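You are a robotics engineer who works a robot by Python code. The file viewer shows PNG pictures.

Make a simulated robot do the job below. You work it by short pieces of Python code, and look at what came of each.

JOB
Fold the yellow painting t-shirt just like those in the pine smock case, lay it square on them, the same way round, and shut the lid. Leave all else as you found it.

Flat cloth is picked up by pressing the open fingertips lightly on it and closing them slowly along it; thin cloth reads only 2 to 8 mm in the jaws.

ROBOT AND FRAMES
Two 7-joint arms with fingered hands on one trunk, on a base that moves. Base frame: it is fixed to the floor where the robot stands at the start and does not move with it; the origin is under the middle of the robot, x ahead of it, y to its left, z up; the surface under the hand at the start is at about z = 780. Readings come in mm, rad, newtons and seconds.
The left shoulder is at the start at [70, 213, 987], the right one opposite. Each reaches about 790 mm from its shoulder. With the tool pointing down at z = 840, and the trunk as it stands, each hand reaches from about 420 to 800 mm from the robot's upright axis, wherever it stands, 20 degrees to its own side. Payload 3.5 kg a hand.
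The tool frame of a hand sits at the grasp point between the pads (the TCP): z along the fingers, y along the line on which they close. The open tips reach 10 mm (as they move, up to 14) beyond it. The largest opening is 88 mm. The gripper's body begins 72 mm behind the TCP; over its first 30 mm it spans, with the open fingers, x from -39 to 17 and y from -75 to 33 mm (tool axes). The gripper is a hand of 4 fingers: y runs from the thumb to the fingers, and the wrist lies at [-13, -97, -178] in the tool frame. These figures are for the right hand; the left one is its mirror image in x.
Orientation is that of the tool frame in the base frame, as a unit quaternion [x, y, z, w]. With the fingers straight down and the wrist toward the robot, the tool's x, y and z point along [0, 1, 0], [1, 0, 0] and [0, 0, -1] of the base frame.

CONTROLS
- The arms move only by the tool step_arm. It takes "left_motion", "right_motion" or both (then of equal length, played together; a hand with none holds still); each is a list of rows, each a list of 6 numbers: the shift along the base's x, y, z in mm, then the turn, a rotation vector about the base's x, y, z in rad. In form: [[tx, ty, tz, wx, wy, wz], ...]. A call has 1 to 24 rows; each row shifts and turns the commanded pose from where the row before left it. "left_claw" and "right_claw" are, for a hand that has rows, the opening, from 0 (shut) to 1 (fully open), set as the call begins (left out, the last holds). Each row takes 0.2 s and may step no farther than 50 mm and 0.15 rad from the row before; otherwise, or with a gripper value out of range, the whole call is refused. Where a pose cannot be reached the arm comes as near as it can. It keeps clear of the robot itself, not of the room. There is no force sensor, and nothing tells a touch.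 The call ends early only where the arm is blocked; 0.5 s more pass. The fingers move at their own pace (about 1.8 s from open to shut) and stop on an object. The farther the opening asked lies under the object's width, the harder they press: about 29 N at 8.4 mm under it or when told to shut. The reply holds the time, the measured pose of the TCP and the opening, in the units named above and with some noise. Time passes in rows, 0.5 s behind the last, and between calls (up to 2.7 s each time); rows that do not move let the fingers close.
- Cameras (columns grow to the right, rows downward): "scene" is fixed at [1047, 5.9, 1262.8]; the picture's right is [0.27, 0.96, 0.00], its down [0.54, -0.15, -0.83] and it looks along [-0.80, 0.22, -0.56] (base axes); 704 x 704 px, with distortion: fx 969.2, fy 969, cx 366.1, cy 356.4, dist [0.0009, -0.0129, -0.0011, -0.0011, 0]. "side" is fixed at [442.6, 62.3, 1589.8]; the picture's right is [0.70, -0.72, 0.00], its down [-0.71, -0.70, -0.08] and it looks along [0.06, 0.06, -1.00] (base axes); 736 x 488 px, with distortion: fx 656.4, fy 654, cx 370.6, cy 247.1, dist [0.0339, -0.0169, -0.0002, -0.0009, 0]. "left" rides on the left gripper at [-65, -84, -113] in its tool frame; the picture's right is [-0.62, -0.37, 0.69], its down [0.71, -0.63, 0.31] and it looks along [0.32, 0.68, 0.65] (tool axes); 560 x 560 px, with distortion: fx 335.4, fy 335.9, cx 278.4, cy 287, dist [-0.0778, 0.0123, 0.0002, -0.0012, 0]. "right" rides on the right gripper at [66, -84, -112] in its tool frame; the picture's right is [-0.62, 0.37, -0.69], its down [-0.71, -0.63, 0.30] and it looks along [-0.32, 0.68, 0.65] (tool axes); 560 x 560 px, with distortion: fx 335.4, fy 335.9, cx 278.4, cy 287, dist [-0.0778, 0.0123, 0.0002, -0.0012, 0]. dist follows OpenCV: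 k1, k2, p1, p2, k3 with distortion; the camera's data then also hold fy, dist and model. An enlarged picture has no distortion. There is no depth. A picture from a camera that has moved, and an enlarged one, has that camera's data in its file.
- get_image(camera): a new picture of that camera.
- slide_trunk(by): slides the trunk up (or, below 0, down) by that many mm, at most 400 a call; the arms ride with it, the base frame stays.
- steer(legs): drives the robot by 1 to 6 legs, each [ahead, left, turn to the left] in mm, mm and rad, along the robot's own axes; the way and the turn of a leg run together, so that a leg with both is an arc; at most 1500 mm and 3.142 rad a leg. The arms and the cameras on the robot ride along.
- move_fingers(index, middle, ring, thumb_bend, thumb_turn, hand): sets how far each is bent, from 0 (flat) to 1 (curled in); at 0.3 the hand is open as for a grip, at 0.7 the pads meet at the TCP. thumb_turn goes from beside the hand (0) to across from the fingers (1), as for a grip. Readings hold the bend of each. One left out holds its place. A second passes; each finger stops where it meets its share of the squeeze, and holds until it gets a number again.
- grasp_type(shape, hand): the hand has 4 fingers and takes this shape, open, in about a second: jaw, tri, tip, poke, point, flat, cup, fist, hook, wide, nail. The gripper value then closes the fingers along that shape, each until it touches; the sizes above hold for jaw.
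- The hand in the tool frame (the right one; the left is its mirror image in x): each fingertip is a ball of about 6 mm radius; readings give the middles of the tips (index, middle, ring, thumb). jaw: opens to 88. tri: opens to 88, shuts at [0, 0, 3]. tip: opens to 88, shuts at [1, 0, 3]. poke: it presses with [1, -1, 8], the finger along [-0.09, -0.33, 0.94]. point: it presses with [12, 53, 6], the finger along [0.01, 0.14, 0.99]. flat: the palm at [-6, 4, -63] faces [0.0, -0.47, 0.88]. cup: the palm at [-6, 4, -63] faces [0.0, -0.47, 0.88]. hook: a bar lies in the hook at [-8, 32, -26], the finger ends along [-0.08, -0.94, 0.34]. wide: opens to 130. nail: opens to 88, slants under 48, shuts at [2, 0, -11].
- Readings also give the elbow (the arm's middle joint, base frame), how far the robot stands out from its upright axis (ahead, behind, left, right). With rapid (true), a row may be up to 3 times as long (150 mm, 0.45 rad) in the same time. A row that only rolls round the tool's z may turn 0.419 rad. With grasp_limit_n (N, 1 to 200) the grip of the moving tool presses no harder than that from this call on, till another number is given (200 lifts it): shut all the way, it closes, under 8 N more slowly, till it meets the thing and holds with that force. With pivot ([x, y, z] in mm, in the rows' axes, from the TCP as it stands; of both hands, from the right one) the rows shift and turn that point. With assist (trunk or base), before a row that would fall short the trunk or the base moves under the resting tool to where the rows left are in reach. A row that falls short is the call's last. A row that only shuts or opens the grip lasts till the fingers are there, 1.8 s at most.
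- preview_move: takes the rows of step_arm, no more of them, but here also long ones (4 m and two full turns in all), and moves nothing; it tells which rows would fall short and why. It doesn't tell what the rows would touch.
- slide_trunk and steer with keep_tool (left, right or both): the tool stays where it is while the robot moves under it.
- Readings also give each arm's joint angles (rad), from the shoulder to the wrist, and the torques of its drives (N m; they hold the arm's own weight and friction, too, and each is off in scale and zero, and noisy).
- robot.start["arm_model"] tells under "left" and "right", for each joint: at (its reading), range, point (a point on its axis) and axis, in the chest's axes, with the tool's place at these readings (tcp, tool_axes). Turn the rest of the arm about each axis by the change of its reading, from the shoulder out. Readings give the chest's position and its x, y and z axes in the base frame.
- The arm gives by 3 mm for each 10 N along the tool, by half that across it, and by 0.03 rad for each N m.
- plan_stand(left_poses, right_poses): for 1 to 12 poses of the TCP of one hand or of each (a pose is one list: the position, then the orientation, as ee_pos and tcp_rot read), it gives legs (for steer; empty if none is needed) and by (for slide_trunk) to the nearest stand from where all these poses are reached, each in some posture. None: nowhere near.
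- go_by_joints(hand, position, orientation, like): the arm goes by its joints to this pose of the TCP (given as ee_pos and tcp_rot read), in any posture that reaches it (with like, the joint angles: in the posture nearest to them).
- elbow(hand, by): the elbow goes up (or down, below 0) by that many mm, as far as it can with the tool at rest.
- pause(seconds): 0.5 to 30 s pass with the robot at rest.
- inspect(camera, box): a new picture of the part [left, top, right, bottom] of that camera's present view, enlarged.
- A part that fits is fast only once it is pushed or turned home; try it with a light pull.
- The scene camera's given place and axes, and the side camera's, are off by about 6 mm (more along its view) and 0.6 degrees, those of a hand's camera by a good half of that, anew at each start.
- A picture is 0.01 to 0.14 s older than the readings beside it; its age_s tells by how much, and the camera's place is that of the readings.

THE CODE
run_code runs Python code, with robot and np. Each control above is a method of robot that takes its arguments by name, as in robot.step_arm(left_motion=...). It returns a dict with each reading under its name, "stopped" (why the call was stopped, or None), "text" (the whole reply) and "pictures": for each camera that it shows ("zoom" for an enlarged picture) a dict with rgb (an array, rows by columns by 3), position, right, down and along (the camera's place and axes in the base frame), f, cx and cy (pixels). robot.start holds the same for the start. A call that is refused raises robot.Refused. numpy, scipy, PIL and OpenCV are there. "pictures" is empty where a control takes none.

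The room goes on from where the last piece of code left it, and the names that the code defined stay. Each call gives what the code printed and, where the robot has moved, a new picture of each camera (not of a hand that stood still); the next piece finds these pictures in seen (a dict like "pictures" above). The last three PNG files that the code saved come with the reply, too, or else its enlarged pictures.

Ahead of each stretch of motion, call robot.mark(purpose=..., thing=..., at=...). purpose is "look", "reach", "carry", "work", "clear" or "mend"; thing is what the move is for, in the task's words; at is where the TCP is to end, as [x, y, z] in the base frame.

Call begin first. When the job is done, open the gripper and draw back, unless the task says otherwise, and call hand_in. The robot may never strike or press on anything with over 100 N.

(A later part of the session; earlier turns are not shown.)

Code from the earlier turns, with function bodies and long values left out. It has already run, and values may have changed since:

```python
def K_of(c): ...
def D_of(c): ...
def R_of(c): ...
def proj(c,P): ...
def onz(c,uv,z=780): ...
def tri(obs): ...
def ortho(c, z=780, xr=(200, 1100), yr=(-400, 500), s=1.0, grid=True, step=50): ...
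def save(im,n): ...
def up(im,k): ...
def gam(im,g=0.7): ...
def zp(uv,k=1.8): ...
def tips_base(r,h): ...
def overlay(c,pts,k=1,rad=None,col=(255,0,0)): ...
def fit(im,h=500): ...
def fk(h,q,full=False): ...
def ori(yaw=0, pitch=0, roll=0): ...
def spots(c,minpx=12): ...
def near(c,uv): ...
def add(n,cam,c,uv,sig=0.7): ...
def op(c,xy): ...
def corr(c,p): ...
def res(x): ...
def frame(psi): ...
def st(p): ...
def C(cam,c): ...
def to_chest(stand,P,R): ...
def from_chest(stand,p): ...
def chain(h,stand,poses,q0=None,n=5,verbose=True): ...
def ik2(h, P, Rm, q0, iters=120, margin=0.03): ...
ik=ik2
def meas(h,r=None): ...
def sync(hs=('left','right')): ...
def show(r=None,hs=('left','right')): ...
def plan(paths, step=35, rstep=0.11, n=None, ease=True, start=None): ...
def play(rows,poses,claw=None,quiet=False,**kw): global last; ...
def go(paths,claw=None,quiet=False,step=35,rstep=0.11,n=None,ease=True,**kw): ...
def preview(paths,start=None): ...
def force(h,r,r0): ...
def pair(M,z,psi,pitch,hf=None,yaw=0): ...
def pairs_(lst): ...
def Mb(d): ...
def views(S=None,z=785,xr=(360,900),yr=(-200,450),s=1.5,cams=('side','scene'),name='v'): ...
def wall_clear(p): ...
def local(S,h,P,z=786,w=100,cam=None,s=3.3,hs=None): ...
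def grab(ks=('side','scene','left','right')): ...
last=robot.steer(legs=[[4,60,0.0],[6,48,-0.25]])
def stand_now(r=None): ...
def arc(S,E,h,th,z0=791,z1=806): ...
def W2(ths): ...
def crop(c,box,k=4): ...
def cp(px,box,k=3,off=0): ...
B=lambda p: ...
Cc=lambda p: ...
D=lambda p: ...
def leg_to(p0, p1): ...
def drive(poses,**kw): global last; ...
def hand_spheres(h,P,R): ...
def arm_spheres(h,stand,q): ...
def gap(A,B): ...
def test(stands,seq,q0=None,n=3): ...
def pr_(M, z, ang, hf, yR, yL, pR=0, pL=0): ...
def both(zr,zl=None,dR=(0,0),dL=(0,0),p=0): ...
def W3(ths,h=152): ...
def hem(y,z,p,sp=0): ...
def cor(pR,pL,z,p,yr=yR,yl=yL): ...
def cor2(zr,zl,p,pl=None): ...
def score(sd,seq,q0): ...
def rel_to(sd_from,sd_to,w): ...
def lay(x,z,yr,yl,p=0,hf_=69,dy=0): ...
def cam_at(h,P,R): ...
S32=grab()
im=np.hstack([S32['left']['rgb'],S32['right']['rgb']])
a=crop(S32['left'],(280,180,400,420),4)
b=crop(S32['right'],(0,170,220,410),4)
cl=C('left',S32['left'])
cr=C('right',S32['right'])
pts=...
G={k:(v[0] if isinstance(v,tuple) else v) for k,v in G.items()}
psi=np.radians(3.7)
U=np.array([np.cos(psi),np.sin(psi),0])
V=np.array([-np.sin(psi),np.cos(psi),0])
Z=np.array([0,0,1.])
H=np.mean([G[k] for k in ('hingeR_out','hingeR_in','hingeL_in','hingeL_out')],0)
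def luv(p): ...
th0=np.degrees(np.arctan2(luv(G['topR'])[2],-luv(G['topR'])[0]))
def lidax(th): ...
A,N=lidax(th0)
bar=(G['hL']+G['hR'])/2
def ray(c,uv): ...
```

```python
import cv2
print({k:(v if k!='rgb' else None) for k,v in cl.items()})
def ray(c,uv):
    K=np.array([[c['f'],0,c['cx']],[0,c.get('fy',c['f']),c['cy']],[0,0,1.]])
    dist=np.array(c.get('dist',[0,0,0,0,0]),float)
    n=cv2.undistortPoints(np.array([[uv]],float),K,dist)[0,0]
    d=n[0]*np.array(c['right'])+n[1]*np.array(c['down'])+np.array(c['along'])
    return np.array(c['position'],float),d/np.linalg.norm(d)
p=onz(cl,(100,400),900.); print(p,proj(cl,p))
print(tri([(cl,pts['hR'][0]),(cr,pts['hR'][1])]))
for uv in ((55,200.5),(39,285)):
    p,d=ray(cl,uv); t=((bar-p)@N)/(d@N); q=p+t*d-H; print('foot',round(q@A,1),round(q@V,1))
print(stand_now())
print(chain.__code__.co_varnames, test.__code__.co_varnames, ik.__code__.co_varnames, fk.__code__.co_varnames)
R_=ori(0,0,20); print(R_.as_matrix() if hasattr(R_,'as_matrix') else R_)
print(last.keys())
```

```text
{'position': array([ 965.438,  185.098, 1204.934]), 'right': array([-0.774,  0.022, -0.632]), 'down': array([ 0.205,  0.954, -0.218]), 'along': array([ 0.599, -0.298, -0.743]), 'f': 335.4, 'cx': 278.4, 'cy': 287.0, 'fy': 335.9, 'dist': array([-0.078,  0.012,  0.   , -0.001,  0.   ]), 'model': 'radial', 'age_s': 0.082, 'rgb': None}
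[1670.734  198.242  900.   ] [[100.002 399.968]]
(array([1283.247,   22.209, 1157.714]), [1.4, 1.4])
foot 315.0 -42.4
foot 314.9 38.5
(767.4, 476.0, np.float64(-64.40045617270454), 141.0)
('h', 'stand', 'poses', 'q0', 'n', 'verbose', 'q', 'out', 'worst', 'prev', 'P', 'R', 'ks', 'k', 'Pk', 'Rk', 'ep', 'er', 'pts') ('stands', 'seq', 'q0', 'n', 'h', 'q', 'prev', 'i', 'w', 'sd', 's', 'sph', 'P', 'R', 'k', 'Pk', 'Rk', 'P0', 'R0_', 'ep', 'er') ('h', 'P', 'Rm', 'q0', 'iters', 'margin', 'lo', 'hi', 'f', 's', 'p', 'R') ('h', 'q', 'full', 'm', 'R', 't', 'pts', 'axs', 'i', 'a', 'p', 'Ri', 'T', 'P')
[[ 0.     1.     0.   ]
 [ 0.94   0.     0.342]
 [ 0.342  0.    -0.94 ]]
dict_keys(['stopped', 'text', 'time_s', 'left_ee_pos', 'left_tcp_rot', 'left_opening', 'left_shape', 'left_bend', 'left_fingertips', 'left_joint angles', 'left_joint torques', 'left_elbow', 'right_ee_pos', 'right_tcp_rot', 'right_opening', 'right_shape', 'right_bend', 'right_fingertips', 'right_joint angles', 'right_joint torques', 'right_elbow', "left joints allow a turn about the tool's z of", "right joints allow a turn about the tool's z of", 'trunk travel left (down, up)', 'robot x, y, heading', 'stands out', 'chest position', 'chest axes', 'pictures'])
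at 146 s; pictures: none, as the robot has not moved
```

```python
from scipy.spatial.transform import Rotation as Rot
def M(R): return R.as_matrix() if hasattr(R,'as_matrix') else np.array(R)
AL,NO=339.3,36.5
def barpt(th,v=8.):
    a,n=lidax(th); return H+AL*a+NO*n+v*V
def arcpose(th,p0,p1,r0,r1,depth=6.,v=8.):
    s=(th0-th)/th0
    R=ori(3.7,p0+(p1-p0)*s,r0+(r1-r0)*s)
    return barpt(th,v)+depth*M(R)[:,2],R
st=stand_now()
def shoulder(h,st):
    a=np.radians(st[2]); sg=1 if h=='left' else -1
    return np.array([st[0]+70*np.cos(a)-sg*213*np.sin(a),st[1]+70*np.sin(a)+sg*213*np.cos(a),987+st[3]])
qR=np.array(last['right_joint angles'])
for (p0,p1,r0,r1) in ((45,50,0,0),(35,55,-15,-5),(30,55,-20,-10),(25,50,-25,-10),(30,45,-20,-20)):
    print('==',p0,p1,r0,r1)
    poses=[arcpose(t,p0,p1,r0,r1) for t in np.linspace(th0,0,7)]
    print([round(np.linalg.norm(P+M(R)@np.array([-13,-97,-178])-shoulder('right',st))) for P,R in poses])
    try:
        o=chain('right',st,[meas('right')]+poses,qR,n=4,verbose=True)
    except Exception as e: print('err',e)
```

```text
== 45 50 0 0
[563, 487, 415, 358, 329, 339, 384]
right [1020.  -18. 1060.] err 0.0 0.00 [ 1.98  0.51  1.34  1.52  0.57 -0.39 -1.4 ] elbow [ 606.   43. 1232.]
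right [1282.   71. 1153.] err 0.0 0.00 [ 1.8  -0.2   1.51  0.82  0.17 -0.22 -1.35] elbow [ 802.  108. 1192.]
right [1186.   65. 1164.] err 0.0 0.00 [ 1.83  0.21  1.54  1.4   0.19 -0.04 -1.33] elbow [ 699.   49. 1204.]
right [1091.   59. 1146.] err 0.0 0.00 [ 1.8   0.55  1.54  1.78  0.16  0.01 -1.35] elbow [ 602.   30. 1190.]
right [1004.   53. 1103.] err 0.0 0.00 [ 1.72  0.85  1.49  2.04  0.08 -0.02 -1.47] elbow [ 514.   40. 1158.]
right [ 933.   48. 1037.] err 0.0 0.00 [ 1.57  1.1   1.4   2.16 -0.05 -0.13 -1.68] elbow [ 448.   69. 1123.]
right [884.  45. 953.] err 0.0 0.00 [ 1.37  1.21  1.28  2.12 -0.21 -0.29 -1.91] elbow [ 419.   92. 1095.]
right [860.  44. 859.] err 0.0 0.00 [ 1.15  1.14  1.19  1.92 -0.41 -0.45 -2.05] elbow [ 430.   92. 1058.]
== 35 55 -15 -5
[557, 475, 397, 334, 306, 324, 382]
right [1020.  -18. 1060.] err 0.0 0.00 [ 1.98  0.51  1.34  1.52  0.57 -0.39 -1.4 ] elbow [ 606.   43. 1232.]
right [1282.   69. 1152.] err 0.0 0.00 [ 1.95 -0.27  1.47  0.84  0.41 -0.02 -1.38] elbow [ 813.  133. 1228.]
right [1186.   63. 1163.] err 0.0 0.00 [ 1.93  0.16  1.56  1.45  0.42  0.17 -1.34] elbow [ 709.   63. 1233.]
right [1090.   57. 1146.] err 0.0 0.00 [ 1.88  0.51  1.57  1.86  0.34  0.24 -1.36] elbow [ 609.   36. 1210.]
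right [1004.   52. 1103.] err 0.0 0.00 [ 1.74  0.85  1.53  2.14  0.18  0.21 -1.52] elbow [ 515.   40. 1165.]
right [ 933.   48. 1037.] err 0.0 0.00 [ 1.53  1.12  1.44  2.25 -0.05  0.06 -1.78] elbow [ 443.   72. 1118.]
right [884.  45. 954.] err 0.0 0.00 [ 1.3   1.23  1.28  2.18 -0.31 -0.19 -2.03] elbow [ 415.   97. 1087.]
right [860.  43. 860.] err 0.0 0.00 [ 1.05  1.13  1.21  1.92 -0.57 -0.44 -2.12] elbow [ 430.   97. 1044.]
== 30 55 -20 -10
[561, 476, 393, 325, 292, 310, 371]
right [1020.  -18. 1060.] err 0.0 0.00 [ 1.98  0.51  1.34  1.52  0.57 -0.39 -1.4 ] elbow [ 606.   43. 1232.]
right [1281.   69. 1152.] err 0.0 0.00 [ 2.01 -0.34  1.44  0.76  0.51 -0.03 -1.39] elbow [ 825.  154. 1238.]
right [1185.   63. 1163.] err 0.0 0.00 [ 1.97  0.11  1.58  1.44  0.54  0.22 -1.35] elbow [ 719.   73. 1245.]
right [1090.   57. 1146.] err 0.0 0.00 [ 1.91  0.48  1.59  1.87  0.46  0.31 -1.35] elbow [ 618.   39. 1221.]
right [1004.   51. 1103.] err 0.0 0.00 [ 1.76  0.83  1.56  2.17  0.27  0.32 -1.51] elbow [ 521.   39. 1170.]
right [ 933.   47. 1037.] err 0.0 0.00 [ 1.5   1.12  1.49  2.31 -0.01  0.19 -1.83] elbow [ 443.   73. 1115.]
right [884.  44. 954.] err 0.0 0.00 [ 1.26  1.24  1.32  2.23 -0.33 -0.08 -2.11] elbow [ 411.  101. 1084.]
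right [860.  43. 860.] err 0.0 0.00 [ 1.    1.14  1.22  1.96 -0.6  -0.36 -2.21] elbow [ 426.  101. 1040.]
== 25 50 -25 -10
[567, 480, 396, 325, 288, 302, 360]
right [1020.  -18. 1060.] err 0.0 0.00 [ 1.98  0.51  1.34  1.52  0.57 -0.39 -1.4 ] elbow [ 606.   43. 1232.]
right [1281.   68. 1152.] err 5.1 0.02 [ 2.01 -0.37  1.52  0.74  0.63  0.04 -1.51] elbow [ 830.  162. 1240.]
right [1185.   62. 1163.] err 0.0 0.00 [ 2.    0.06  1.62  1.38  0.68  0.24 -1.38] elbow [ 733.   83. 1253.]
right [1090.   56. 1146.] err 0.0 0.00 [ 1.93  0.43  1.65  1.85  0.63  0.33 -1.34] elbow [ 632.   43. 1228.]
right [1003.   51. 1103.] err 0.0 0.00 [ 1.78  0.79  1.64  2.17  0.46  0.35 -1.46] elbow [ 532.   37. 1177.]
right [ 933.   47. 1037.] err 0.0 0.00 [ 1.46  1.1   1.64  2.32  0.18  0.24 -1.78] elbow [ 448.   70. 1113.]
right [883.  44. 953.] err 0.0 0.00 [ 1.18  1.26  1.5   2.27 -0.15 -0.01 -2.1 ] elbow [ 407.  105. 1081.]
right [860.  43. 859.] err 0.0 0.00 [ 0.94  1.18  1.39  2.02 -0.41 -0.29 -2.25] elbow [ 416.  109. 1043.]
== 30 45 -20 -20
[561, 477, 393, 320, 277, 281, 331]
right [1020.  -18. 1060.] err 0.0 0.00 [ 1.98  0.51  1.34  1.52  0.57 -0.39 -1.4 ] elbow [ 606.   43. 1232.]
right [1281.   69. 1152.] err 0.0 0.00 [ 2.01 -0.34  1.44  0.76  0.51 -0.03 -1.39] elbow [ 825.  154. 1238.]
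right [1185.   63. 1163.] err 0.0 0.00 [ 1.99  0.09  1.58  1.42  0.58  0.23 -1.35] elbow [ 723.   77. 1251.]
right [1090.   56. 1146.] err 0.0 0.00 [ 1.96  0.44  1.59  1.87  0.55  0.34 -1.32] elbow [ 626.   45. 1235.]
right [1003.   51. 1103.] err 0.0 0.00 [ 1.84  0.78  1.56  2.19  0.42  0.4  -1.45] elbow [ 533.   40. 1190.]
right [ 932.   46. 1037.] err 0.0 0.00 [ 1.54  1.09  1.56  2.37  0.17  0.37 -1.8 ] elbow [ 452.   67. 1124.]
right [883.  43. 953.] err 0.0 0.00 [ 1.25  1.25  1.41  2.35 -0.19  0.18 -2.21] elbow [ 409.  103. 1086.]
right [859.  42. 859.] err 0.0 0.00 [ 1.02  1.19  1.25  2.14 -0.5  -0.05 -2.42] elbow [ 415.  107. 1050.]
at 146 s; pictures: none, as the robot has not moved
```

```python
print([np.round(j['range'],2) for j in robot.start['arm_model']['right']['joints']] if 'joints' in robot.start['arm_model']['right'] else robot.start['arm_model']['right'].keys())
print(last['trunk travel left (down, up)'])
PAR=(35,55,-15,0)
Pg,Rg=arcpose(th0,*PAR,depth=4.)
zt=M(Rg)[:,2]; yt=M(Rg)[:,1]
Ppre=Pg-40*zt+3*yt
pathR=[(np.array([1105,15,1150.]),ori(4,24,-6)),(np.array([1200,62,1205.]),ori(3.7,32,-13)),(Ppre,Rg)]
pathL=[(np.array([1115,240,1150.]),ori(-75,-8)),(np.array([1165,295,1165.]),ori(-95,-6)),(np.array([1200,320,1150.]),ori(-110,-4))]
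rows,poses=plan({'left':pathL,'right':pathR},step=35,rstep=0.11)
print(len(rows['left']), Pg,Ppre)
for (Pl,Rl),(Pr,Rr) in zip(poses['left'],poses['right']):
    wl=Pl+M(Rl)@np.array([13,-97,-178]); wr=Pr+M(Rr)@np.array([-13,-97,-178])
    ptsL=[Pl+M(Rl)@np.array(v) for v in ([0,35,0],[0,-35,0],[0,45,-45],[10,0,-80],[13,-97,-178],[-65,-84,-113])]
    ptsR=[Pr+M(Rr)@np.array(v) for v in ([0,20,0],[0,-20,0],[0,40,-45],[-10,0,-80],[-13,-97,-178],[66,-84,-112])]
    dmin=min(np.linalg.norm(a-b) for a in ptsL for b in ptsR)
    print(Pl.round(),Pr.round(),'sw',round(np.linalg.norm(wl-shoulder('left',st))),round(np.linalg.norm(wr-shoulder('right',st))),'gap',round(dmin))
chain('left',st,[meas('left')]+pathL,np.array(last['left_joint angles']),n=4)
o=chain('right',st,[meas('right')]+pathR+[(Pg,Rg)]+[arcpose(t,*PAR,depth=4.) for t in np.linspace(th0,0,7)[1:]],qR,n=4)
print([round(wall_clear(np.array(p))) for p in ([609,30,1200],[515,40,1165],[443,70,1118],[430,95,1044])])
r=preview({'left':pathL,'right':pathR})
```

```text
dict_keys(['at', 'range', 'point', 'axis', 'slides', 'tcp', 'tool_axes'])
[-692.0, 148.0]
12 [1280.54    69.837 1154.054] [1260.209   78.896 1187.424]
[1065.  177. 1089.] [1027.  -18. 1069.] sw 305 462 gap 155
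[1076.  191. 1106.] [1042.  -12. 1089.] sw 304 465 gap 159
[1090.  209. 1127.] [1064.   -3. 1113.] sw 305 470 gap 164
[1104.  226. 1142.] [1086.    7. 1134.] sw 308 476 gap 168
[1118.  243. 1151.] [1110.   17. 1153.] sw 310 483 gap 172
[1131.  260. 1157.] [1135.   30. 1174.] sw 312 491 gap 170
[1145.  275. 1162.] [1162.   45. 1192.] sw 317 500 gap 157
[1159.  289. 1165.] [1189.   58. 1204.] sw 323 510 gap 144
[1173.  301. 1164.] [1214.   67. 1204.] sw 330 520 gap 135
[1186.  312. 1159.] [1237.   74. 1199.] sw 336 532 gap 128
[1196.  318. 1153.] [1253.   78. 1192.] sw 341 539 gap 125
[1200.  320. 1150.] [1260.   79. 1187.] sw 343 542 gap 124
left [1059.  171. 1082.] err 0.0 0.00 [ 2.71  0.5   1.07  2.21  1.19 -0.36  0.19] elbow [1150.  443. 1370.]
left [1115.  240. 1150.] err 0.0 0.00 [ 2.87  0.89  1.16  2.18  1.39 -0.56 -0.48] elbow [1209.  537. 1324.]
left [1165.  295. 1165.] err 25.5 0.04 [ 2.94  1.14  1.09  2.09  1.44 -0.66 -1.07] elbow [1240.  577. 1269.]
left [1200.  320. 1150.] err 43.0 0.05 [ 2.94  1.24  0.99  1.99  1.44 -0.73 -1.49] elbow [1251.  586. 1241.]
right [1020.  -18. 1060.] err 0.0 0.00 [ 1.98  0.51  1.34  1.52  0.57 -0.39 -1.4 ] elbow [ 606.   43. 1232.]
right [1105.   15. 1150.] err 0.0 0.00 [ 2.07  0.3   1.43  1.4   0.55 -0.27 -1.29] elbow [ 662.   63. 1265.]
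right [1200.   62. 1205.] err 0.0 0.00 [ 2.12  0.01  1.47  1.19  0.5  -0.09 -1.23] elbow [ 737.  103. 1282.]
right [1260.   79. 1187.] err 0.0 0.00 [ 2.03 -0.19  1.51  0.97  0.47 -0.01 -1.32] elbow [ 791.  126. 1254.]
right [1281.   70. 1154.] err 0.0 0.00 [ 1.93 -0.26  1.52  0.84  0.44 -0.01 -1.42] elbow [ 812.  131. 1225.]
right [1184.   64. 1165.] err 0.0 0.00 [ 1.92  0.16  1.59  1.45  0.44  0.16 -1.36] elbow [ 708.   61. 1229.]
right [1089.   58. 1148.] err 0.0 0.00 [ 1.85  0.52  1.61  1.85  0.37  0.2  -1.37] elbow [ 608.   34. 1204.]
right [1002.   52. 1104.] err 0.0 0.00 [ 1.71  0.85  1.58  2.12  0.21  0.15 -1.5 ] elbow [ 514.   40. 1158.]
right [ 932.   48. 1038.] err 0.0 0.00 [ 1.49  1.12  1.49  2.22 -0.01 -0.02 -1.74] elbow [ 443.   73. 1115.]
right [882.  45. 955.] err 0.0 0.00 [ 1.26  1.23  1.36  2.14 -0.25 -0.27 -1.97] elbow [ 414.   98. 1085.]
right [858.  44. 861.] err 0.0 0.00 [ 1.02  1.13  1.28  1.87 -0.49 -0.53 -2.05] elbow [ 430.   97. 1042.]
[269, 297, 340, 367]
left hand would fall short: row 2, 3 (row 2: joint 1, 5 at its end (1 is at the shoulder); short by 31.0 mm and 0.14 rad; another posture of the arm reaches the last pose; with assist the robot looks for a place from which the rows are in reach)
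left fingertips at the last pose, as now bent (base frame): [[1184.0, 292.0, 1145.0], [1197.0, 287.0, 1145.0], [1210.0, 281.0, 1149.0], [1212.0, 353.0, 1151.0]]
right fingertips at the last pose, as now bent (base frame): [[1280.0, 85.0, 1196.0], [1280.0, 71.0, 1199.0], [1277.0, 58.0, 1204.0], [1242.0, 78.0, 1171.0]]
at 146 s; pictures: scene, side
```

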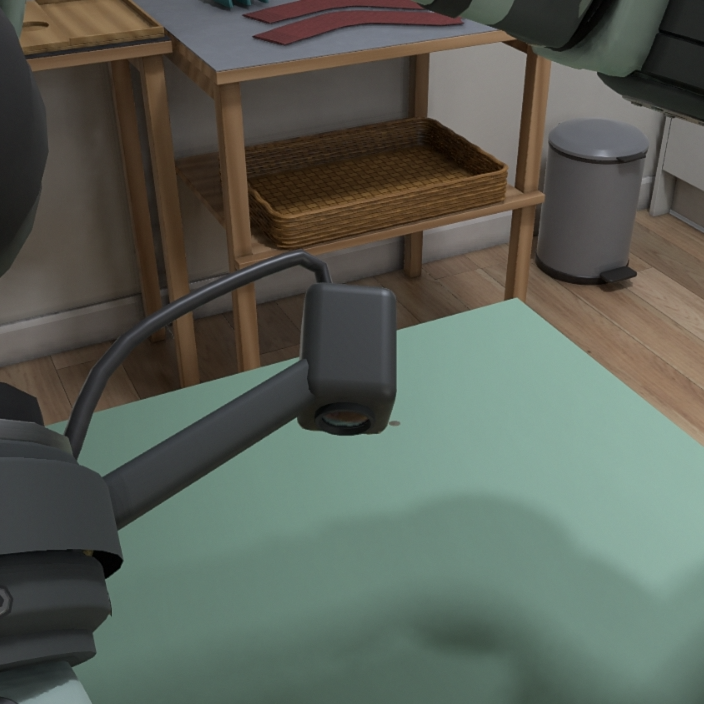

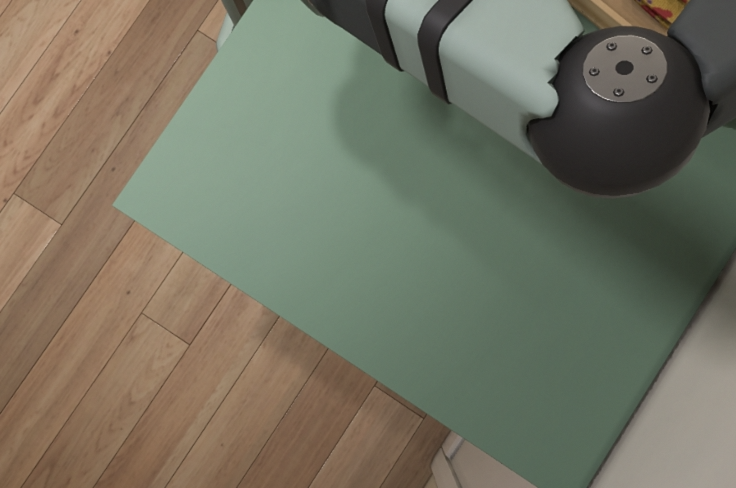

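```python
am=robot.start['arm_model']
print(np.round(am['left']['range'],2)); print(np.round(am['right']['range'],2))
qL=np.array(last['left_joint angles'])
lo,hi=np.array(am['left']['range']).T
P0,R0=meas('left')
res=[]
import itertools
for (x,y,z),yaw,pit,rol in itertools.product([(1200,320,1080),(1230,310,1050),(1260,310,1080),(1280,320,1030),(1220,300,1120),(1290,330,1100)],(-55,-75,-95),(-8,10,25),(0,-20,20)):
    R=ori(yaw,pit,rol); P=np.array([x,y,z],float)
    w=P+M(R)@np.array([13,-97,-178]); d=np.linalg.norm(w-shoulder('left',st))
    if d<300: continue
    out=ik('left',P,M(R),qL)
    q=out[0]
    m=np.min(np.minimum(q-lo,hi-q))
    cp=P+M(R)@np.array([-65,-84,-113]); al=M(R)@np.array([.32,.68,.65]); t=np.array([1040,50,870])-cp
    ang=np.degrees(np.arccos(al@t/np.linalg.norm(t)/np.linalg.norm(al)))
    res.append((m,ang,(x,y,z),yaw,pit,rol,round(d),out[1:],q.round(2)))
res.sort(key=lambda r:-r[0])
for r in res[:25]: print(round(r[0],2),round(r[1]),*r[2:])
print()
for r in sorted([r for r in res if r[0]>0.15],key=lambda r:r[1])[:10]: print(round(r[0],2),round(r[1]),*r[2:])
```

```text
[[-1.15  2.97]
 [-0.4   2.57]
 [-2.57  2.57]
 [ 0.03  2.51]
 [-1.47  1.47]
 [-2.01  2.01]
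 [-3.    3.  ]]
[[-1.15  2.97]
 [-0.4   2.57]
 [-2.57  2.57]
 [ 0.03  2.51]
 [-1.47  1.47]
 [-2.01  2.01]
 [-3.    3.  ]]
0.16 33 (1280, 320, 1030) -75 10 20 312 (np.float64(816.7073550248056), np.float64(1.773907803321865)) [ 2.4   0.14  0.64  0.2  -0.   -0.4  -2.46]
0.16 32 (1290, 330, 1100) -75 -8 20 386 (np.float64(870.9580850987215), np.float64(1.891913389512856)) [ 2.45  0.09  0.22  0.2  -0.   -0.43 -2.66]
0.16 20 (1220, 300, 1120) -55 -8 0 375 (np.float64(838.4655031010419), np.float64(2.128911193426228)) [ 2.48  0.13  0.6   0.2  -0.   -0.41 -2.  ]
0.16 18 (1260, 310, 1080) -75 -8 0 403 (np.float64(841.2804557747197), np.float64(2.154224076795129)) [ 2.46  0.1   0.36  0.2  -0.   -0.49 -2.47]
0.16 36 (1280, 320, 1030) -75 -8 20 357 (np.float64(818.2090587361114), np.float64(1.8486424014396068)) [ 2.42  0.09  0.22  0.2  -0.   -0.45 -2.65]
0.16 14 (1200, 320, 1080) -75 -8 0 350 (np.float64(800.7858700130303), np.float64(2.155427730951334)) [ 2.49  0.11  0.33  0.2  -0.   -0.52 -2.46]
0.16 31 (1220, 300, 1120) -55 -8 20 363 (np.float64(833.6555247786168), np.float64(1.9092214638204812)) [ 2.49  0.08  0.27  0.2  -0.   -0.41 -2.34]
0.16 30 (1230, 310, 1050) -75 -8 20 331 (np.float64(794.6584850467966), np.float64(1.8635064112140813)) [ 2.46  0.08  0.21  0.2  -0.   -0.47 -2.63]
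0.16 39 (1290, 330, 1100) -55 -8 20 387 (np.float64(870.9587687136998), np.float64(1.891595901108399)) [ 2.45  0.09  0.27  0.2  -0.   -0.38 -2.37]
0.16 20 (1290, 330, 1100) -75 -8 0 427 (np.float64(876.4852766427289), np.float64(2.1681517196154263)) [ 2.45  0.11  0.34  0.2  -0.   -0.47 -2.5 ]
0.16 32 (1200, 320, 1080) -55 -8 20 318 (np.float64(794.2492651946578), np.float64(1.8843306306227452)) [ 2.49  0.09  0.24  0.2  -0.   -0.43 -2.34]
0.16 36 (1230, 310, 1050) -55 -8 20 332 (np.float64(794.6684284309125), np.float64(1.8631695205438656)) [ 2.46  0.08  0.25  0.2  -0.   -0.42 -2.34]
0.16 43 (1280, 320, 1030) -55 -8 20 357 (np.float64(818.2123103937049), np.float64(1.848345138892961)) [ 2.42  0.09  0.26  0.2  -0.   -0.4  -2.35]
0.16 25 (1200, 320, 1080) -75 -8 20 318 (np.float64(794.2551463947208), np.float64(1.8845726674334637)) [ 2.49  0.08  0.2   0.2  -0.   -0.47 -2.64]
0.16 30 (1260, 310, 1080) -75 -8 20 365 (np.float64(835.369084053069), np.float64(1.8813686010977837)) [ 2.46  0.08  0.22  0.2  -0.   -0.45 -2.64]
0.16 18 (1230, 310, 1050) -75 -8 0 368 (np.float64(801.0962182143974), np.float64(2.1337272895580615)) [ 2.46  0.1   0.35  0.2  -0.   -0.51 -2.46]
0.16 24 (1220, 300, 1120) -75 -8 20 362 (np.float64(833.6491519116003), np.float64(1.9094681702891252)) [ 2.49  0.07  0.23  0.2  -0.   -0.45 -2.63]
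0.16 22 (1280, 320, 1030) -95 10 20 330 (np.float64(818.4263280713159), np.float64(1.8593658935829775)) [ 2.41  0.14  0.62  0.2  -0.   -0.46 -2.71]
0.16 30 (1290, 330, 1100) -55 25 -20 366 (np.float64(871.1033060871031), np.float64(1.898725865124408)) [ 2.33  0.22  1.5   0.2  -0.   -0.27 -1.62]
0.16 12 (1220, 300, 1120) -75 -8 0 392 (np.float64(839.66667018207), np.float64(2.1811495402579957)) [ 2.49  0.1   0.37  0.2  -0.   -0.5  -2.45]
0.16 20 (1290, 330, 1100) -95 10 20 362 (np.float64(871.1504083785507), np.float64(1.9025777118678637)) [ 2.43  0.15  0.63  0.2  -0.   -0.44 -2.71]
0.16 13 (1220, 300, 1120) -95 10 20 329 (np.float64(833.7046949727483), np.float64(1.9118549967002794)) [ 2.47  0.14  0.66  0.2  -0.   -0.46 -2.66]
0.16 31 (1290, 330, 1100) -75 10 20 345 (np.float64(869.5817013822552), np.float64(1.8163932678430783)) [ 2.43  0.15  0.66  0.2  -0.   -0.38 -2.47]
0.16 3 (1220, 300, 1120) -95 10 0 378 (np.float64(839.8174290889111), np.float64(2.186674960604332)) [ 2.47  0.16  0.78  0.2  -0.   -0.51 -2.5 ]
0.16 8 (1290, 330, 1100) -95 10 0 419 (np.float64(876.816753240729), np.float64(2.182624595720684)) [ 2.43  0.16  0.72  0.2  -0.   -0.49 -2.57]

0.16 1 (1220, 300, 1120) -75 -8 -20 416 (np.float64(845.3453995619029), np.float64(2.4069528325956986)) [ 2.44  0.19  1.04  0.2  -0.   -0.45 -1.76]
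0.16 2 (1200, 320, 1080) -95 10 0 337 (np.float64(801.0727261153908), np.float64(2.166425743400313)) [ 2.46  0.17  0.73  0.2  -0.   -0.53 -2.52]
0.16 3 (1220, 300, 1120) -95 10 0 378 (np.float64(839.8174290889111), np.float64(2.186674960604332)) [ 2.47  0.16  0.78  0.2  -0.   -0.51 -2.5 ]
0.16 3 (1280, 320, 1030) -95 10 -20 447 (np.float64(831.3061875193233), np.float64(2.3965528352143948)) [ 2.37  0.21  1.1   0.2  -0.   -0.52 -2.16]
0.16 4 (1200, 320, 1080) -75 -8 -20 378 (np.float64(807.1644346788019), np.float64(2.3874461209833493)) [ 2.45  0.2   0.95  0.2  -0.   -0.48 -1.83]
0.16 5 (1290, 330, 1100) -95 10 -20 466 (np.float64(882.745662178125), np.float64(2.440589537908845)) [ 2.38  0.22  1.21  0.2  -0.   -0.48 -2.09]
0.16 5 (1260, 310, 1080) -95 10 -20 440 (np.float64(847.8248139115032), np.float64(2.4166872480076145)) [ 2.38  0.21  1.25  0.2  -0.   -0.49 -2.03]
0.16 6 (1230, 310, 1050) -95 10 0 356 (np.float64(801.3953541151508), np.float64(2.145124752858972)) [ 2.44  0.16  0.72  0.2  -0.   -0.53 -2.53]
0.16 6 (1260, 310, 1080) -95 10 0 392 (np.float64(841.542205241248), np.float64(2.16512009959128)) [ 2.43  0.16  0.73  0.2  -0.   -0.51 -2.54]
0.16 6 (1230, 310, 1050) -95 25 0 339 (np.float64(799.6442736955643), np.float64(2.074976936765434)) [ 2.38  0.21  1.21  0.2  -0.   -0.47 -2.28]
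at 146 s; pictures: none, as the robot has not moved
```

```python
cp0=np.array(last['chest position']); CA=np.array(last['chest axes']); print(cp0,CA)
CM=CA.T if abs(CA[0,1]-np.sin(np.radians(st[2])))<0.05 else CA
def toch(P,R): return CM.T@(P-cp0), CM.T@M(R)
Pc,Rc=toch(P0,R0); print(Pc, fk('left',qL)[0]); 
res=[]
for (x,y,z),yaw,pit,rol in itertools.product([(1200,320,1080),(1230,310,1050),(1260,310,1080),(1280,320,1030),(1220,300,1120),(1290,330,1100),(1230,290,1000)],(-55,-75,-95),(-25,-8,10,25),(0,-20,20)):
    R=ori(yaw,pit,rol); P=np.array([x,y,z],float)
    w=P+M(R)@np.array([13,-97,-178]); d=np.linalg.norm(w-shoulder('left',st))
    if d<300: continue
    out=ik('left',*toch(P,R),qL)
    q=out[0]
    if out[1]>2: continue
    m=np.min(np.minimum(q-lo,hi-q))
    cp=P+M(R)@np.array([-65,-84,-113]); al=M(R)@np.array([.32,.68,.65]); t=np.array([1040,50,870])-cp
    ang=np.degrees(np.arccos(al@t/np.linalg.norm(t)/np.linalg.norm(al)))
    res.append((m,ang,(x,y,z),yaw,pit,rol,round(d),q.round(2)))
res.sort(key=lambda r:-r[0])
for r in res[:15]: print(round(r[0],2),round(r[1]),*r[2:])
print()
for r in sorted([r for r in res if r[0]>0.1],key=lambda r:r[1])[:10]: print(round(r[0],2),round(r[1]),*r[2:])
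```

```text
[ 769.1  469.8 1128. ] [[ 0.435 -0.9   -0.003]
 [ 0.9    0.435  0.   ]
 [ 0.001 -0.003  1.   ]]
[395.419 130.706 -44.546] [393.027 131.357 -43.649]
0.38 24 (1230, 290, 1000) -95 -25 -20 450 [ 2.59  0.62 -0.09  1.62  0.16 -1.45 -1.72]
0.35 23 (1280, 320, 1030) -95 -25 -20 478 [ 2.61  0.61 -0.29  1.47 -0.14 -1.63 -1.6 ]
0.33 12 (1230, 290, 1000) -75 25 -20 351 [ 2.27  1.82  1.26  2.01  1.14 -0.72 -2.3 ]
0.32 28 (1230, 290, 1000) -75 -25 0 408 [ 2.64  0.83  0.37  1.74  1.1  -1.   -1.95]
0.32 28 (1280, 320, 1030) -55 25 -20 344 [ 2.09  1.96  1.59  2.04  1.15 -0.59 -2.1 ]
0.31 18 (1230, 290, 1000) -75 -25 -20 434 [ 2.66  0.94  0.22  1.64  0.86 -1.24 -1.84]
0.31 31 (1230, 290, 1000) -95 -25 0 411 [ 2.66  0.58  0.15  1.77  0.81 -1.14 -2.15]
0.31 39 (1230, 290, 1000) -75 -25 20 377 [ 2.66  0.67  0.41  1.9   1.13 -0.79 -1.9 ]
0.3 41 (1230, 290, 1000) -55 -25 20 384 [ 2.66  0.72  0.4   1.86  1.13 -0.79 -1.61]
0.3 20 (1230, 290, 1000) -55 10 -20 327 [ 2.17  1.81  1.41  2.12  1.16 -0.51 -1.81]
0.29 38 (1230, 290, 1000) -95 -25 20 364 [ 2.67  0.64  0.43  1.96  1.13 -0.76 -2.18]
0.29 28 (1260, 310, 1080) -55 25 -20 334 [ 2.02  1.88  1.81  2.09  1.17 -0.62 -1.92]
0.29 30 (1290, 330, 1100) -55 25 -20 366 [ 1.68  1.88  2.1   1.93  1.18 -0.73 -2.02]
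0.29 14 (1230, 290, 1000) -95 -8 -20 428 [ 2.68  0.95  0.23  1.66  0.9  -1.27 -2.3 ]
0.29 14 (1230, 310, 1050) -75 25 -20 350 [ 1.97  1.82  1.69  2.01  1.18 -0.84 -2.23]

0.25 5 (1230, 290, 1000) -95 10 -20 409 [ 2.71  1.32  0.52  1.71  1.22 -1.08 -2.57]
0.22 6 (1230, 290, 1000) -95 25 0 336 [ 2.01  1.7   1.56  2.07  1.24 -0.65 -2.53]
0.15 6 (1230, 310, 1050) -95 25 0 339 [ 1.48  1.72  2.23  2.05  1.31 -0.78 -2.49]
0.16 7 (1230, 290, 1000) -95 25 -20 398 [ 2.56  1.57  0.84  1.75  1.3  -1.   -2.73]
0.19 8 (1230, 290, 1000) -75 10 -20 371 [ 2.21  1.63  1.29  1.9   1.28 -0.76 -2.19]
0.12 9 (1220, 300, 1120) -75 -25 -20 444 [ 2.85  0.72  0.16  1.52  1.13 -1.55 -2.03]
0.11 9 (1290, 330, 1100) -95 -8 -20 481 [ 2.85  0.66 -0.24  1.42  0.46 -1.73 -2.2 ]
0.15 10 (1260, 310, 1080) -95 -8 -20 457 [ 2.82  0.71 -0.04  1.5   0.84 -1.6  -2.41]
0.23 11 (1230, 290, 1000) -75 -8 -20 402 [ 2.71  1.32  0.57  1.74  1.23 -0.94 -2.08]
0.33 12 (1230, 290, 1000) -75 25 -20 351 [ 2.27  1.82  1.26  2.01  1.14 -0.72 -2.3 ]
at 146 s; pictures: none, as the robot has not moved
```

```python
pathL=[(np.array([1135,255,1075.]),ori(-60,-17,-6)),(np.array([1190,305,1050.]),ori(-68,-20,-12)),(np.array([1225,325,1020.]),ori(-75,-20,-15))]
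rows,poses=plan({'left':pathL,'right':pathR},step=35,rstep=0.11)
for (Pl,Rl),(Pr,Rr) in zip(poses['left'],poses['right']):
    wl=Pl+M(Rl)@np.array([13,-97,-178]); wr=Pr+M(Rr)@np.array([-13,-97,-178])
    ptsL=[Pl+M(Rl)@np.array(v) for v in ([0,40,0],[0,-40,0],[0,50,-45],[10,33,-100],[13,-97,-178],[-65,-84,-113])]
    ptsR=[Pr+M(Rr)@np.array(v) for v in ([0,20,0],[0,-20,0],[0,40,-45],[-10,0,-80],[-13,-97,-178],[66,-84,-112])]
    dmin=min(np.linalg.norm(a-b) for a in ptsL for b in ptsR)
    print(Pl.round(),Pr.round(),'sw',round(np.linalg.norm(wl-shoulder('left',st))),'gap',round(dmin),'min y',min(ptsL,key=lambda p:p[1]).round())
chain('left',st,[meas('left')]+pathL,qL,n=4)
r=robot.preview_move(left_motion=np.array(rows['left']).tolist(),right_motion=np.array(rows['right']).tolist()); print(r['text'][:900])
```

```text
[1061.  171. 1080.] [1020.  -20. 1061.] sw 306 gap 150 min y [1091.  125. 1117.]
[1062.  175. 1080.] [1021.  -20. 1065.] sw 304 gap 150 min y [1091.  126. 1116.]
[1066.  181. 1080.] [1024.  -18. 1071.] sw 303 gap 151 min y [1090.  129. 1115.]
[1071.  187. 1080.] [1029.  -16. 1077.] sw 304 gap 152 min y [1091.  133. 1114.]
[1077.  195. 1079.] [1036.  -14. 1085.] sw 306 gap 155 min y [1093.  138. 1113.]
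[1085.  203. 1079.] [1044.  -11. 1094.] sw 309 gap 158 min y [1096.  145. 1111.]
[1093.  211. 1078.] [1053.   -7. 1103.] sw 314 gap 161 min y [1099.  152. 1110.]
[1102.  221. 1078.] [1063.   -3. 1113.] sw 321 gap 164 min y [1103.  161. 1109.]
[1111.  230. 1077.] [1075.    2. 1124.] sw 329 gap 168 min y [1131.  170. 1162.]
[1121.  241. 1076.] [1087.    7. 1135.] sw 337 gap 171 min y [1137.  178. 1160.]
[1131.  251. 1075.] [1100.   13. 1146.] sw 347 gap 175 min y [1144.  187. 1158.]
[1142.  263. 1073.] [1116.   20. 1159.] sw 353 gap 177 min y [1154.  197. 1156.]
[1157.  277. 1068.] [1140.   34. 1179.] sw 358 gap 181 min y [1169.  211. 1150.]
[1173.  292. 1060.] [1170.   49. 1197.] sw 364 gap 186 min y [1186.  225. 1141.]
[1190.  305. 1050.] [1200.   62. 1205.] sw 374 gap 189 min y [1203.  238. 1131.]
[1207.  316. 1037.] [1229.   71. 1201.] sw 385 gap 188 min y [1219.  249. 1118.]
[1219.  322. 1025.] [1251.   77. 1192.] sw 394 gap 182 min y [1230.  256. 1107.]
[1225.  325. 1020.] [1260.   79. 1187.] sw 399 gap 179 min y [1235.  258. 1102.]
left [1059.  171. 1082.] err 0.0 0.00 [ 2.71  0.5   1.07  2.21  1.19 -0.36  0.19] elbow [1150.  443. 1370.]
left [1135.  255. 1075.] err 0.0 0.00 [ 2.67  1.08  0.92  2.01  1.18 -0.83 -1.28] elbow [1252.  534. 1262.]
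left [1190.  305. 1050.] err 0.0 0.00 [ 2.82  1.17  0.6   1.87  1.32 -0.98 -1.74] elbow [1256.  562. 1245.]
left [1225.  325. 1020.] err 0.0 0.00 [ 2.85  1.08  0.3   1.75  1.23 -1.09 -2.04] elbow [1250.  554. 1260.]
every row is in reach
left fingertips at the last pose, as now bent (base frame): [[1199.0, 305.0, 1016.0], [1209.0, 298.0, 1010.0], [1219.0, 288.0, 1007.0], [1246.0, 352.0, 1023.0]]
right fingertips at the last pose, as now bent (base frame): [[1280.0, 85.0, 1196.0], [1280.0, 71.0, 1199.0], [1277.0, 58.0, 1204.0], [1241.0, 78.0, 1171.0]]
at 146 s; pictures: scene, side
```

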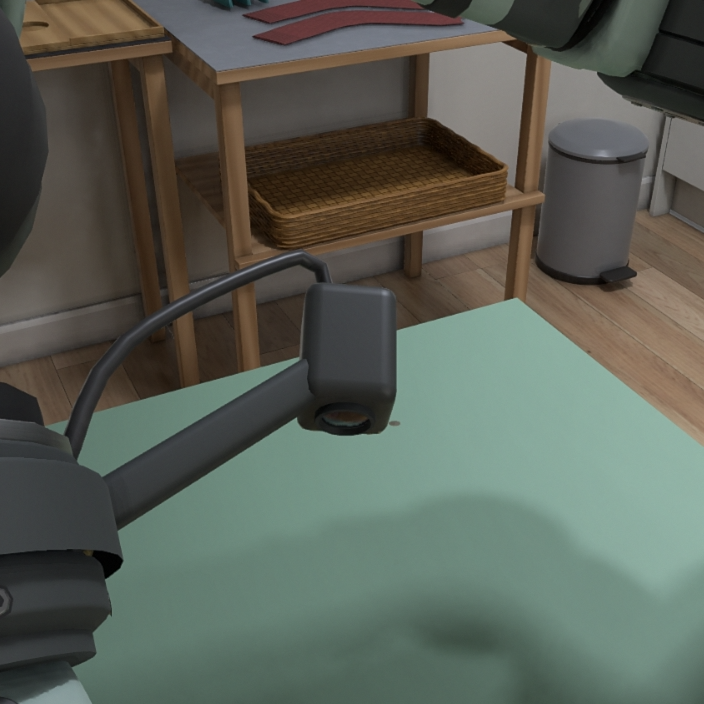

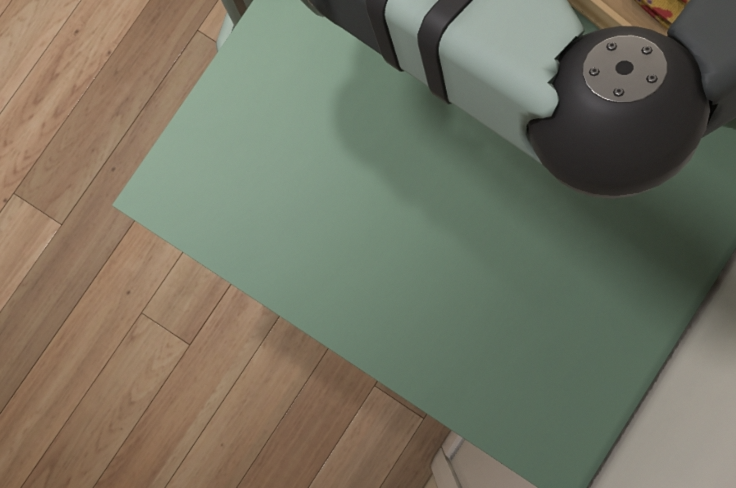

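```python
robot.mark(purpose="reach",thing="the lid's handle",at=[float(v) for v in Pg])
play(rows,poses,claw={'right':26/88})
S33=grab()
cr=C('right',S33['right']); cl=C('left',S33['left'])
im=S33['right']['rgb'].copy()
for k in ('hL','hR','topR'):
    u=proj(cr,G[k])[0]; print(k,u); cv2.circle(im,(int(round(u[0])),int(round(u[1]))),3,(255,0,0),1)
save(up(gam(im),2),'/tmp/a.png')
print(last['right_fingertips'])
```

```text
Traceback (most recent call last):
  File "code86", line 2, in <module>
    play(rows,poses,claw={'right':26/88})
    ~~~~^^^^^^^^^^^^^^^^^^^^^^^^^^^^^^^^^
  File "code11", line 44, in play
    c=claw[h] if isinstance(claw,dict) else claw
      ~~~~^^^
KeyError: 'left'
at 146 s; pictures: none, as the robot has not moved
```

```python
robot.mark(purpose="reach",thing="the lid's handle",at=[float(v) for v in Pg])
play(rows,poses,claw={'right':26/88,'left':None} if False else {'right':26/88,'left':55/88})
S33=grab()
cr=C('right',S33['right']); cl=C('left',S33['left'])
im=S33['right']['rgb'].copy()
for k in ('hL','hR','topR'):
    u=proj(cr,G[k])[0]; print(k,u); cv2.circle(im,(int(round(u[0])),int(round(u[1]))),3,(255,0,0),1)
save(up(gam(im),2),'/tmp/a.png')
print(last['right_fingertips'])
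```

```text
t 150.7 stopped None base [767.5, 476.0, -1.124] chest z 1127.8
  left [1227.1  324.9 1020.9] lag [ 2.1 -0.1  0.9] [0.003 0.001 0.003] open 55.5 elbow [1252.8, 555.6, 1251.5] q [ 2.85  1.11  0.35  1.75  1.31 -1.07 -2.07]
  right [1260.1   78.7 1187.8] lag [-0.1 -0.2  0.4] [-0.001  0.005  0.004] open 24.6 elbow [782.7, 121.8, 1263.6] q [ 2.07 -0.17  1.46  1.02  0.44 -0.01 -1.25]
hL [172.922 322.972]
hR [253.794 417.414]
topR [298.878 562.11 ]
[[4.7, 19.0, 4.1], [-9.2, 19.0, 3.4], [-22.6, 19.0, 0.3], [-0.3, -20.4, 3.1]]
at 151 s; pictures: scene, right, left, side, a.png
```

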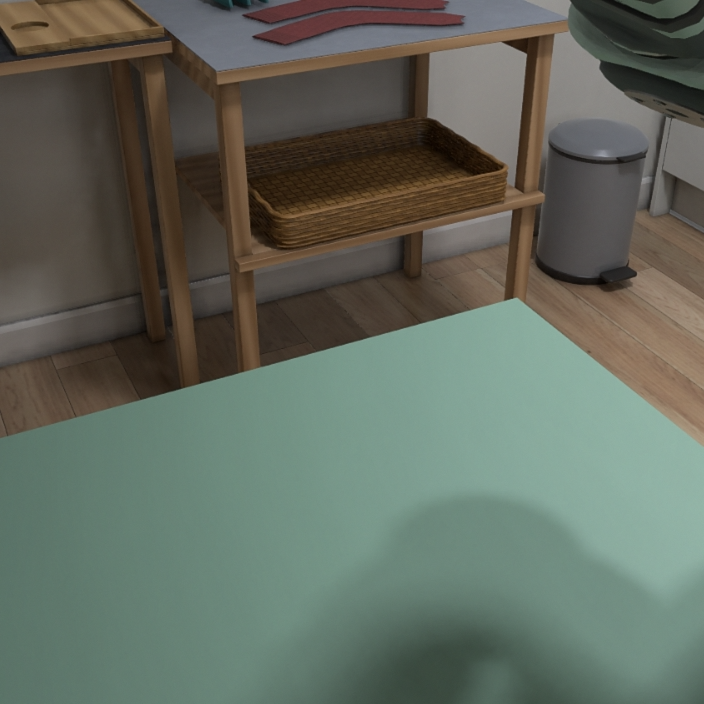

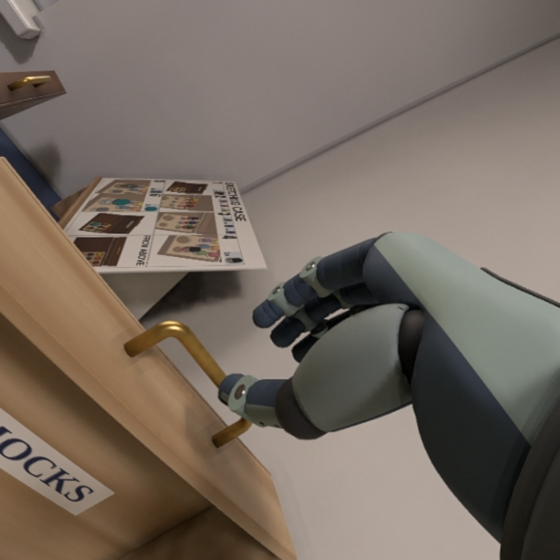

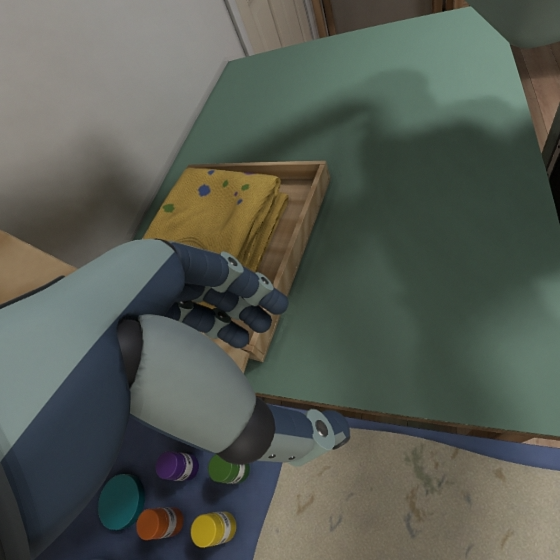

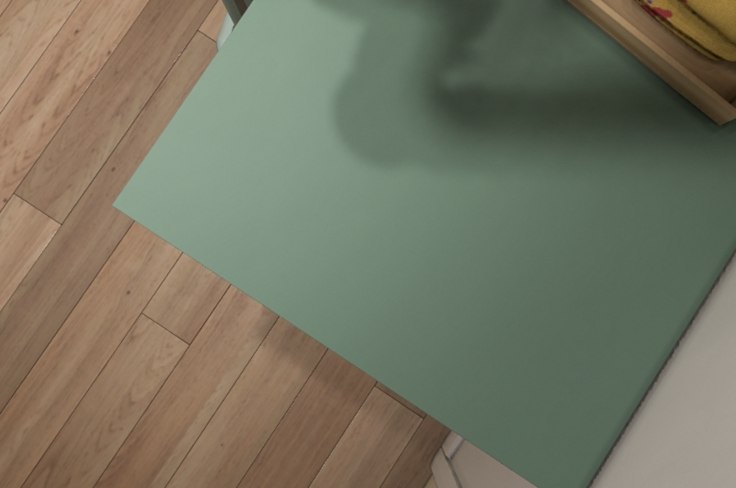

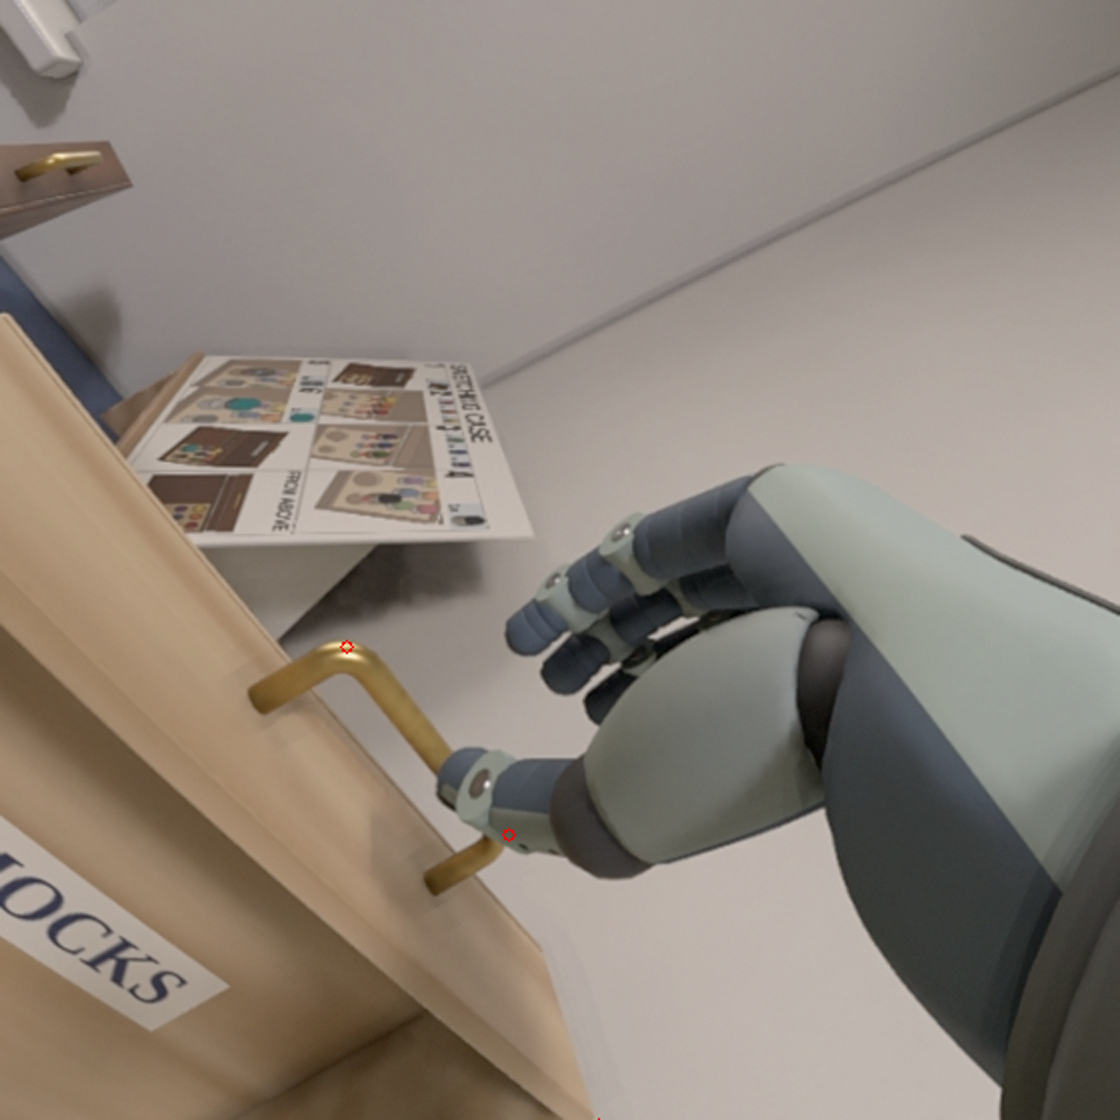

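```python
z=robot.inspect(camera='left',box=[130,130,350,350])
Zl=z['pictures']['zoom']
save(gam(Zl['rgb']),'/tmp/a.png')
c32l=C('left',S32['left']); c32r=C('right',S32['right'])
print(tri([(c32l,(3.5,281)),(c32r,(328.5,41)),(cr,(173.5,324))]))
print('footL',tri([(c32l,(39,285)),(cr,(129,350))]),'footR',tri([(c32l,(55,200.5)),(cr,(216,441))]))
for uv,uv2 in (((39,285),(129,350)),((55,200.5),(216,441))):
    d=tri([(c32l,uv),(cr,uv2)])[0]-H; print(round(d@A,1),round(d@N,1),round(d@V,1))
```

```text
(array([1274.342,  103.031, 1156.639]), [0.6, 0.7, 0.3])
footL (array([1270.302,  102.301, 1133.5  ]), [0.6, 0.6]) footR (array([1279.704,   20.245, 1132.043]), [1.0, 1.0])
315.0 34.1 40.0
314.1 38.3 -42.5
at 151 s; pictures: a.png
```

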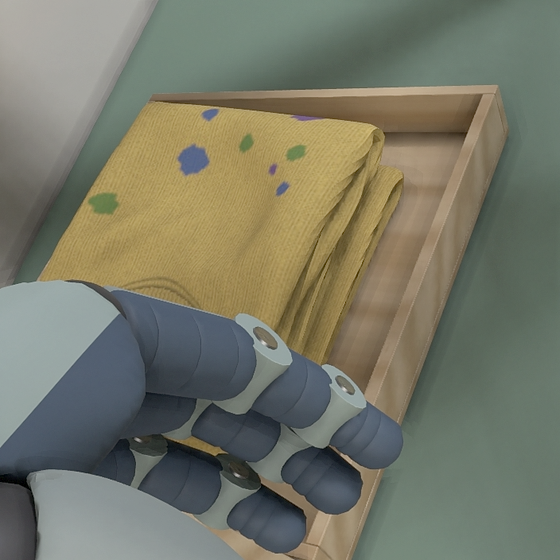

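```python
NO=36.0
Pg,Rg=arcpose(th0,*PAR,depth=4.)
robot.mark(purpose="reach",thing="the lid's handle",at=[float(v) for v in Pg])
go({'right':[(Pg+2.5*yt-0.5*zt,Rg)]},n=4,quiet=True)
go({'right':[(Pg-1.0*yt,Rg)]},claw=0.0,n=4,ease=False,grasp_limit_n=10)
S34=grab()
print(last['right_fingertips'])
save(np.hstack([gam(crop(S34['right'],(170,270,370,470),4))]),'/tmp/a.png')
```

```text
Traceback (most recent call last):
  File "code89", line 4, in <module>
    go({'right':[(Pg+2.5*yt-0.5*zt,Rg)]},n=4,quiet=True)
    ~~^^^^^^^^^^^^^^^^^^^^^^^^^^^^^^^^^^^^^^^^^^^^^^^^^^
  File "code11", line 53, in go
    return play(*plan(paths,step,rstep,n,ease),claw=claw,quiet=quiet,**kw)
  File "code11", line 46, in play
    last=robot.step_arm(**args,**kw)
Refused: row 1 steps farther than a row can; nothing moved
at 151 s; pictures: scene, side
```

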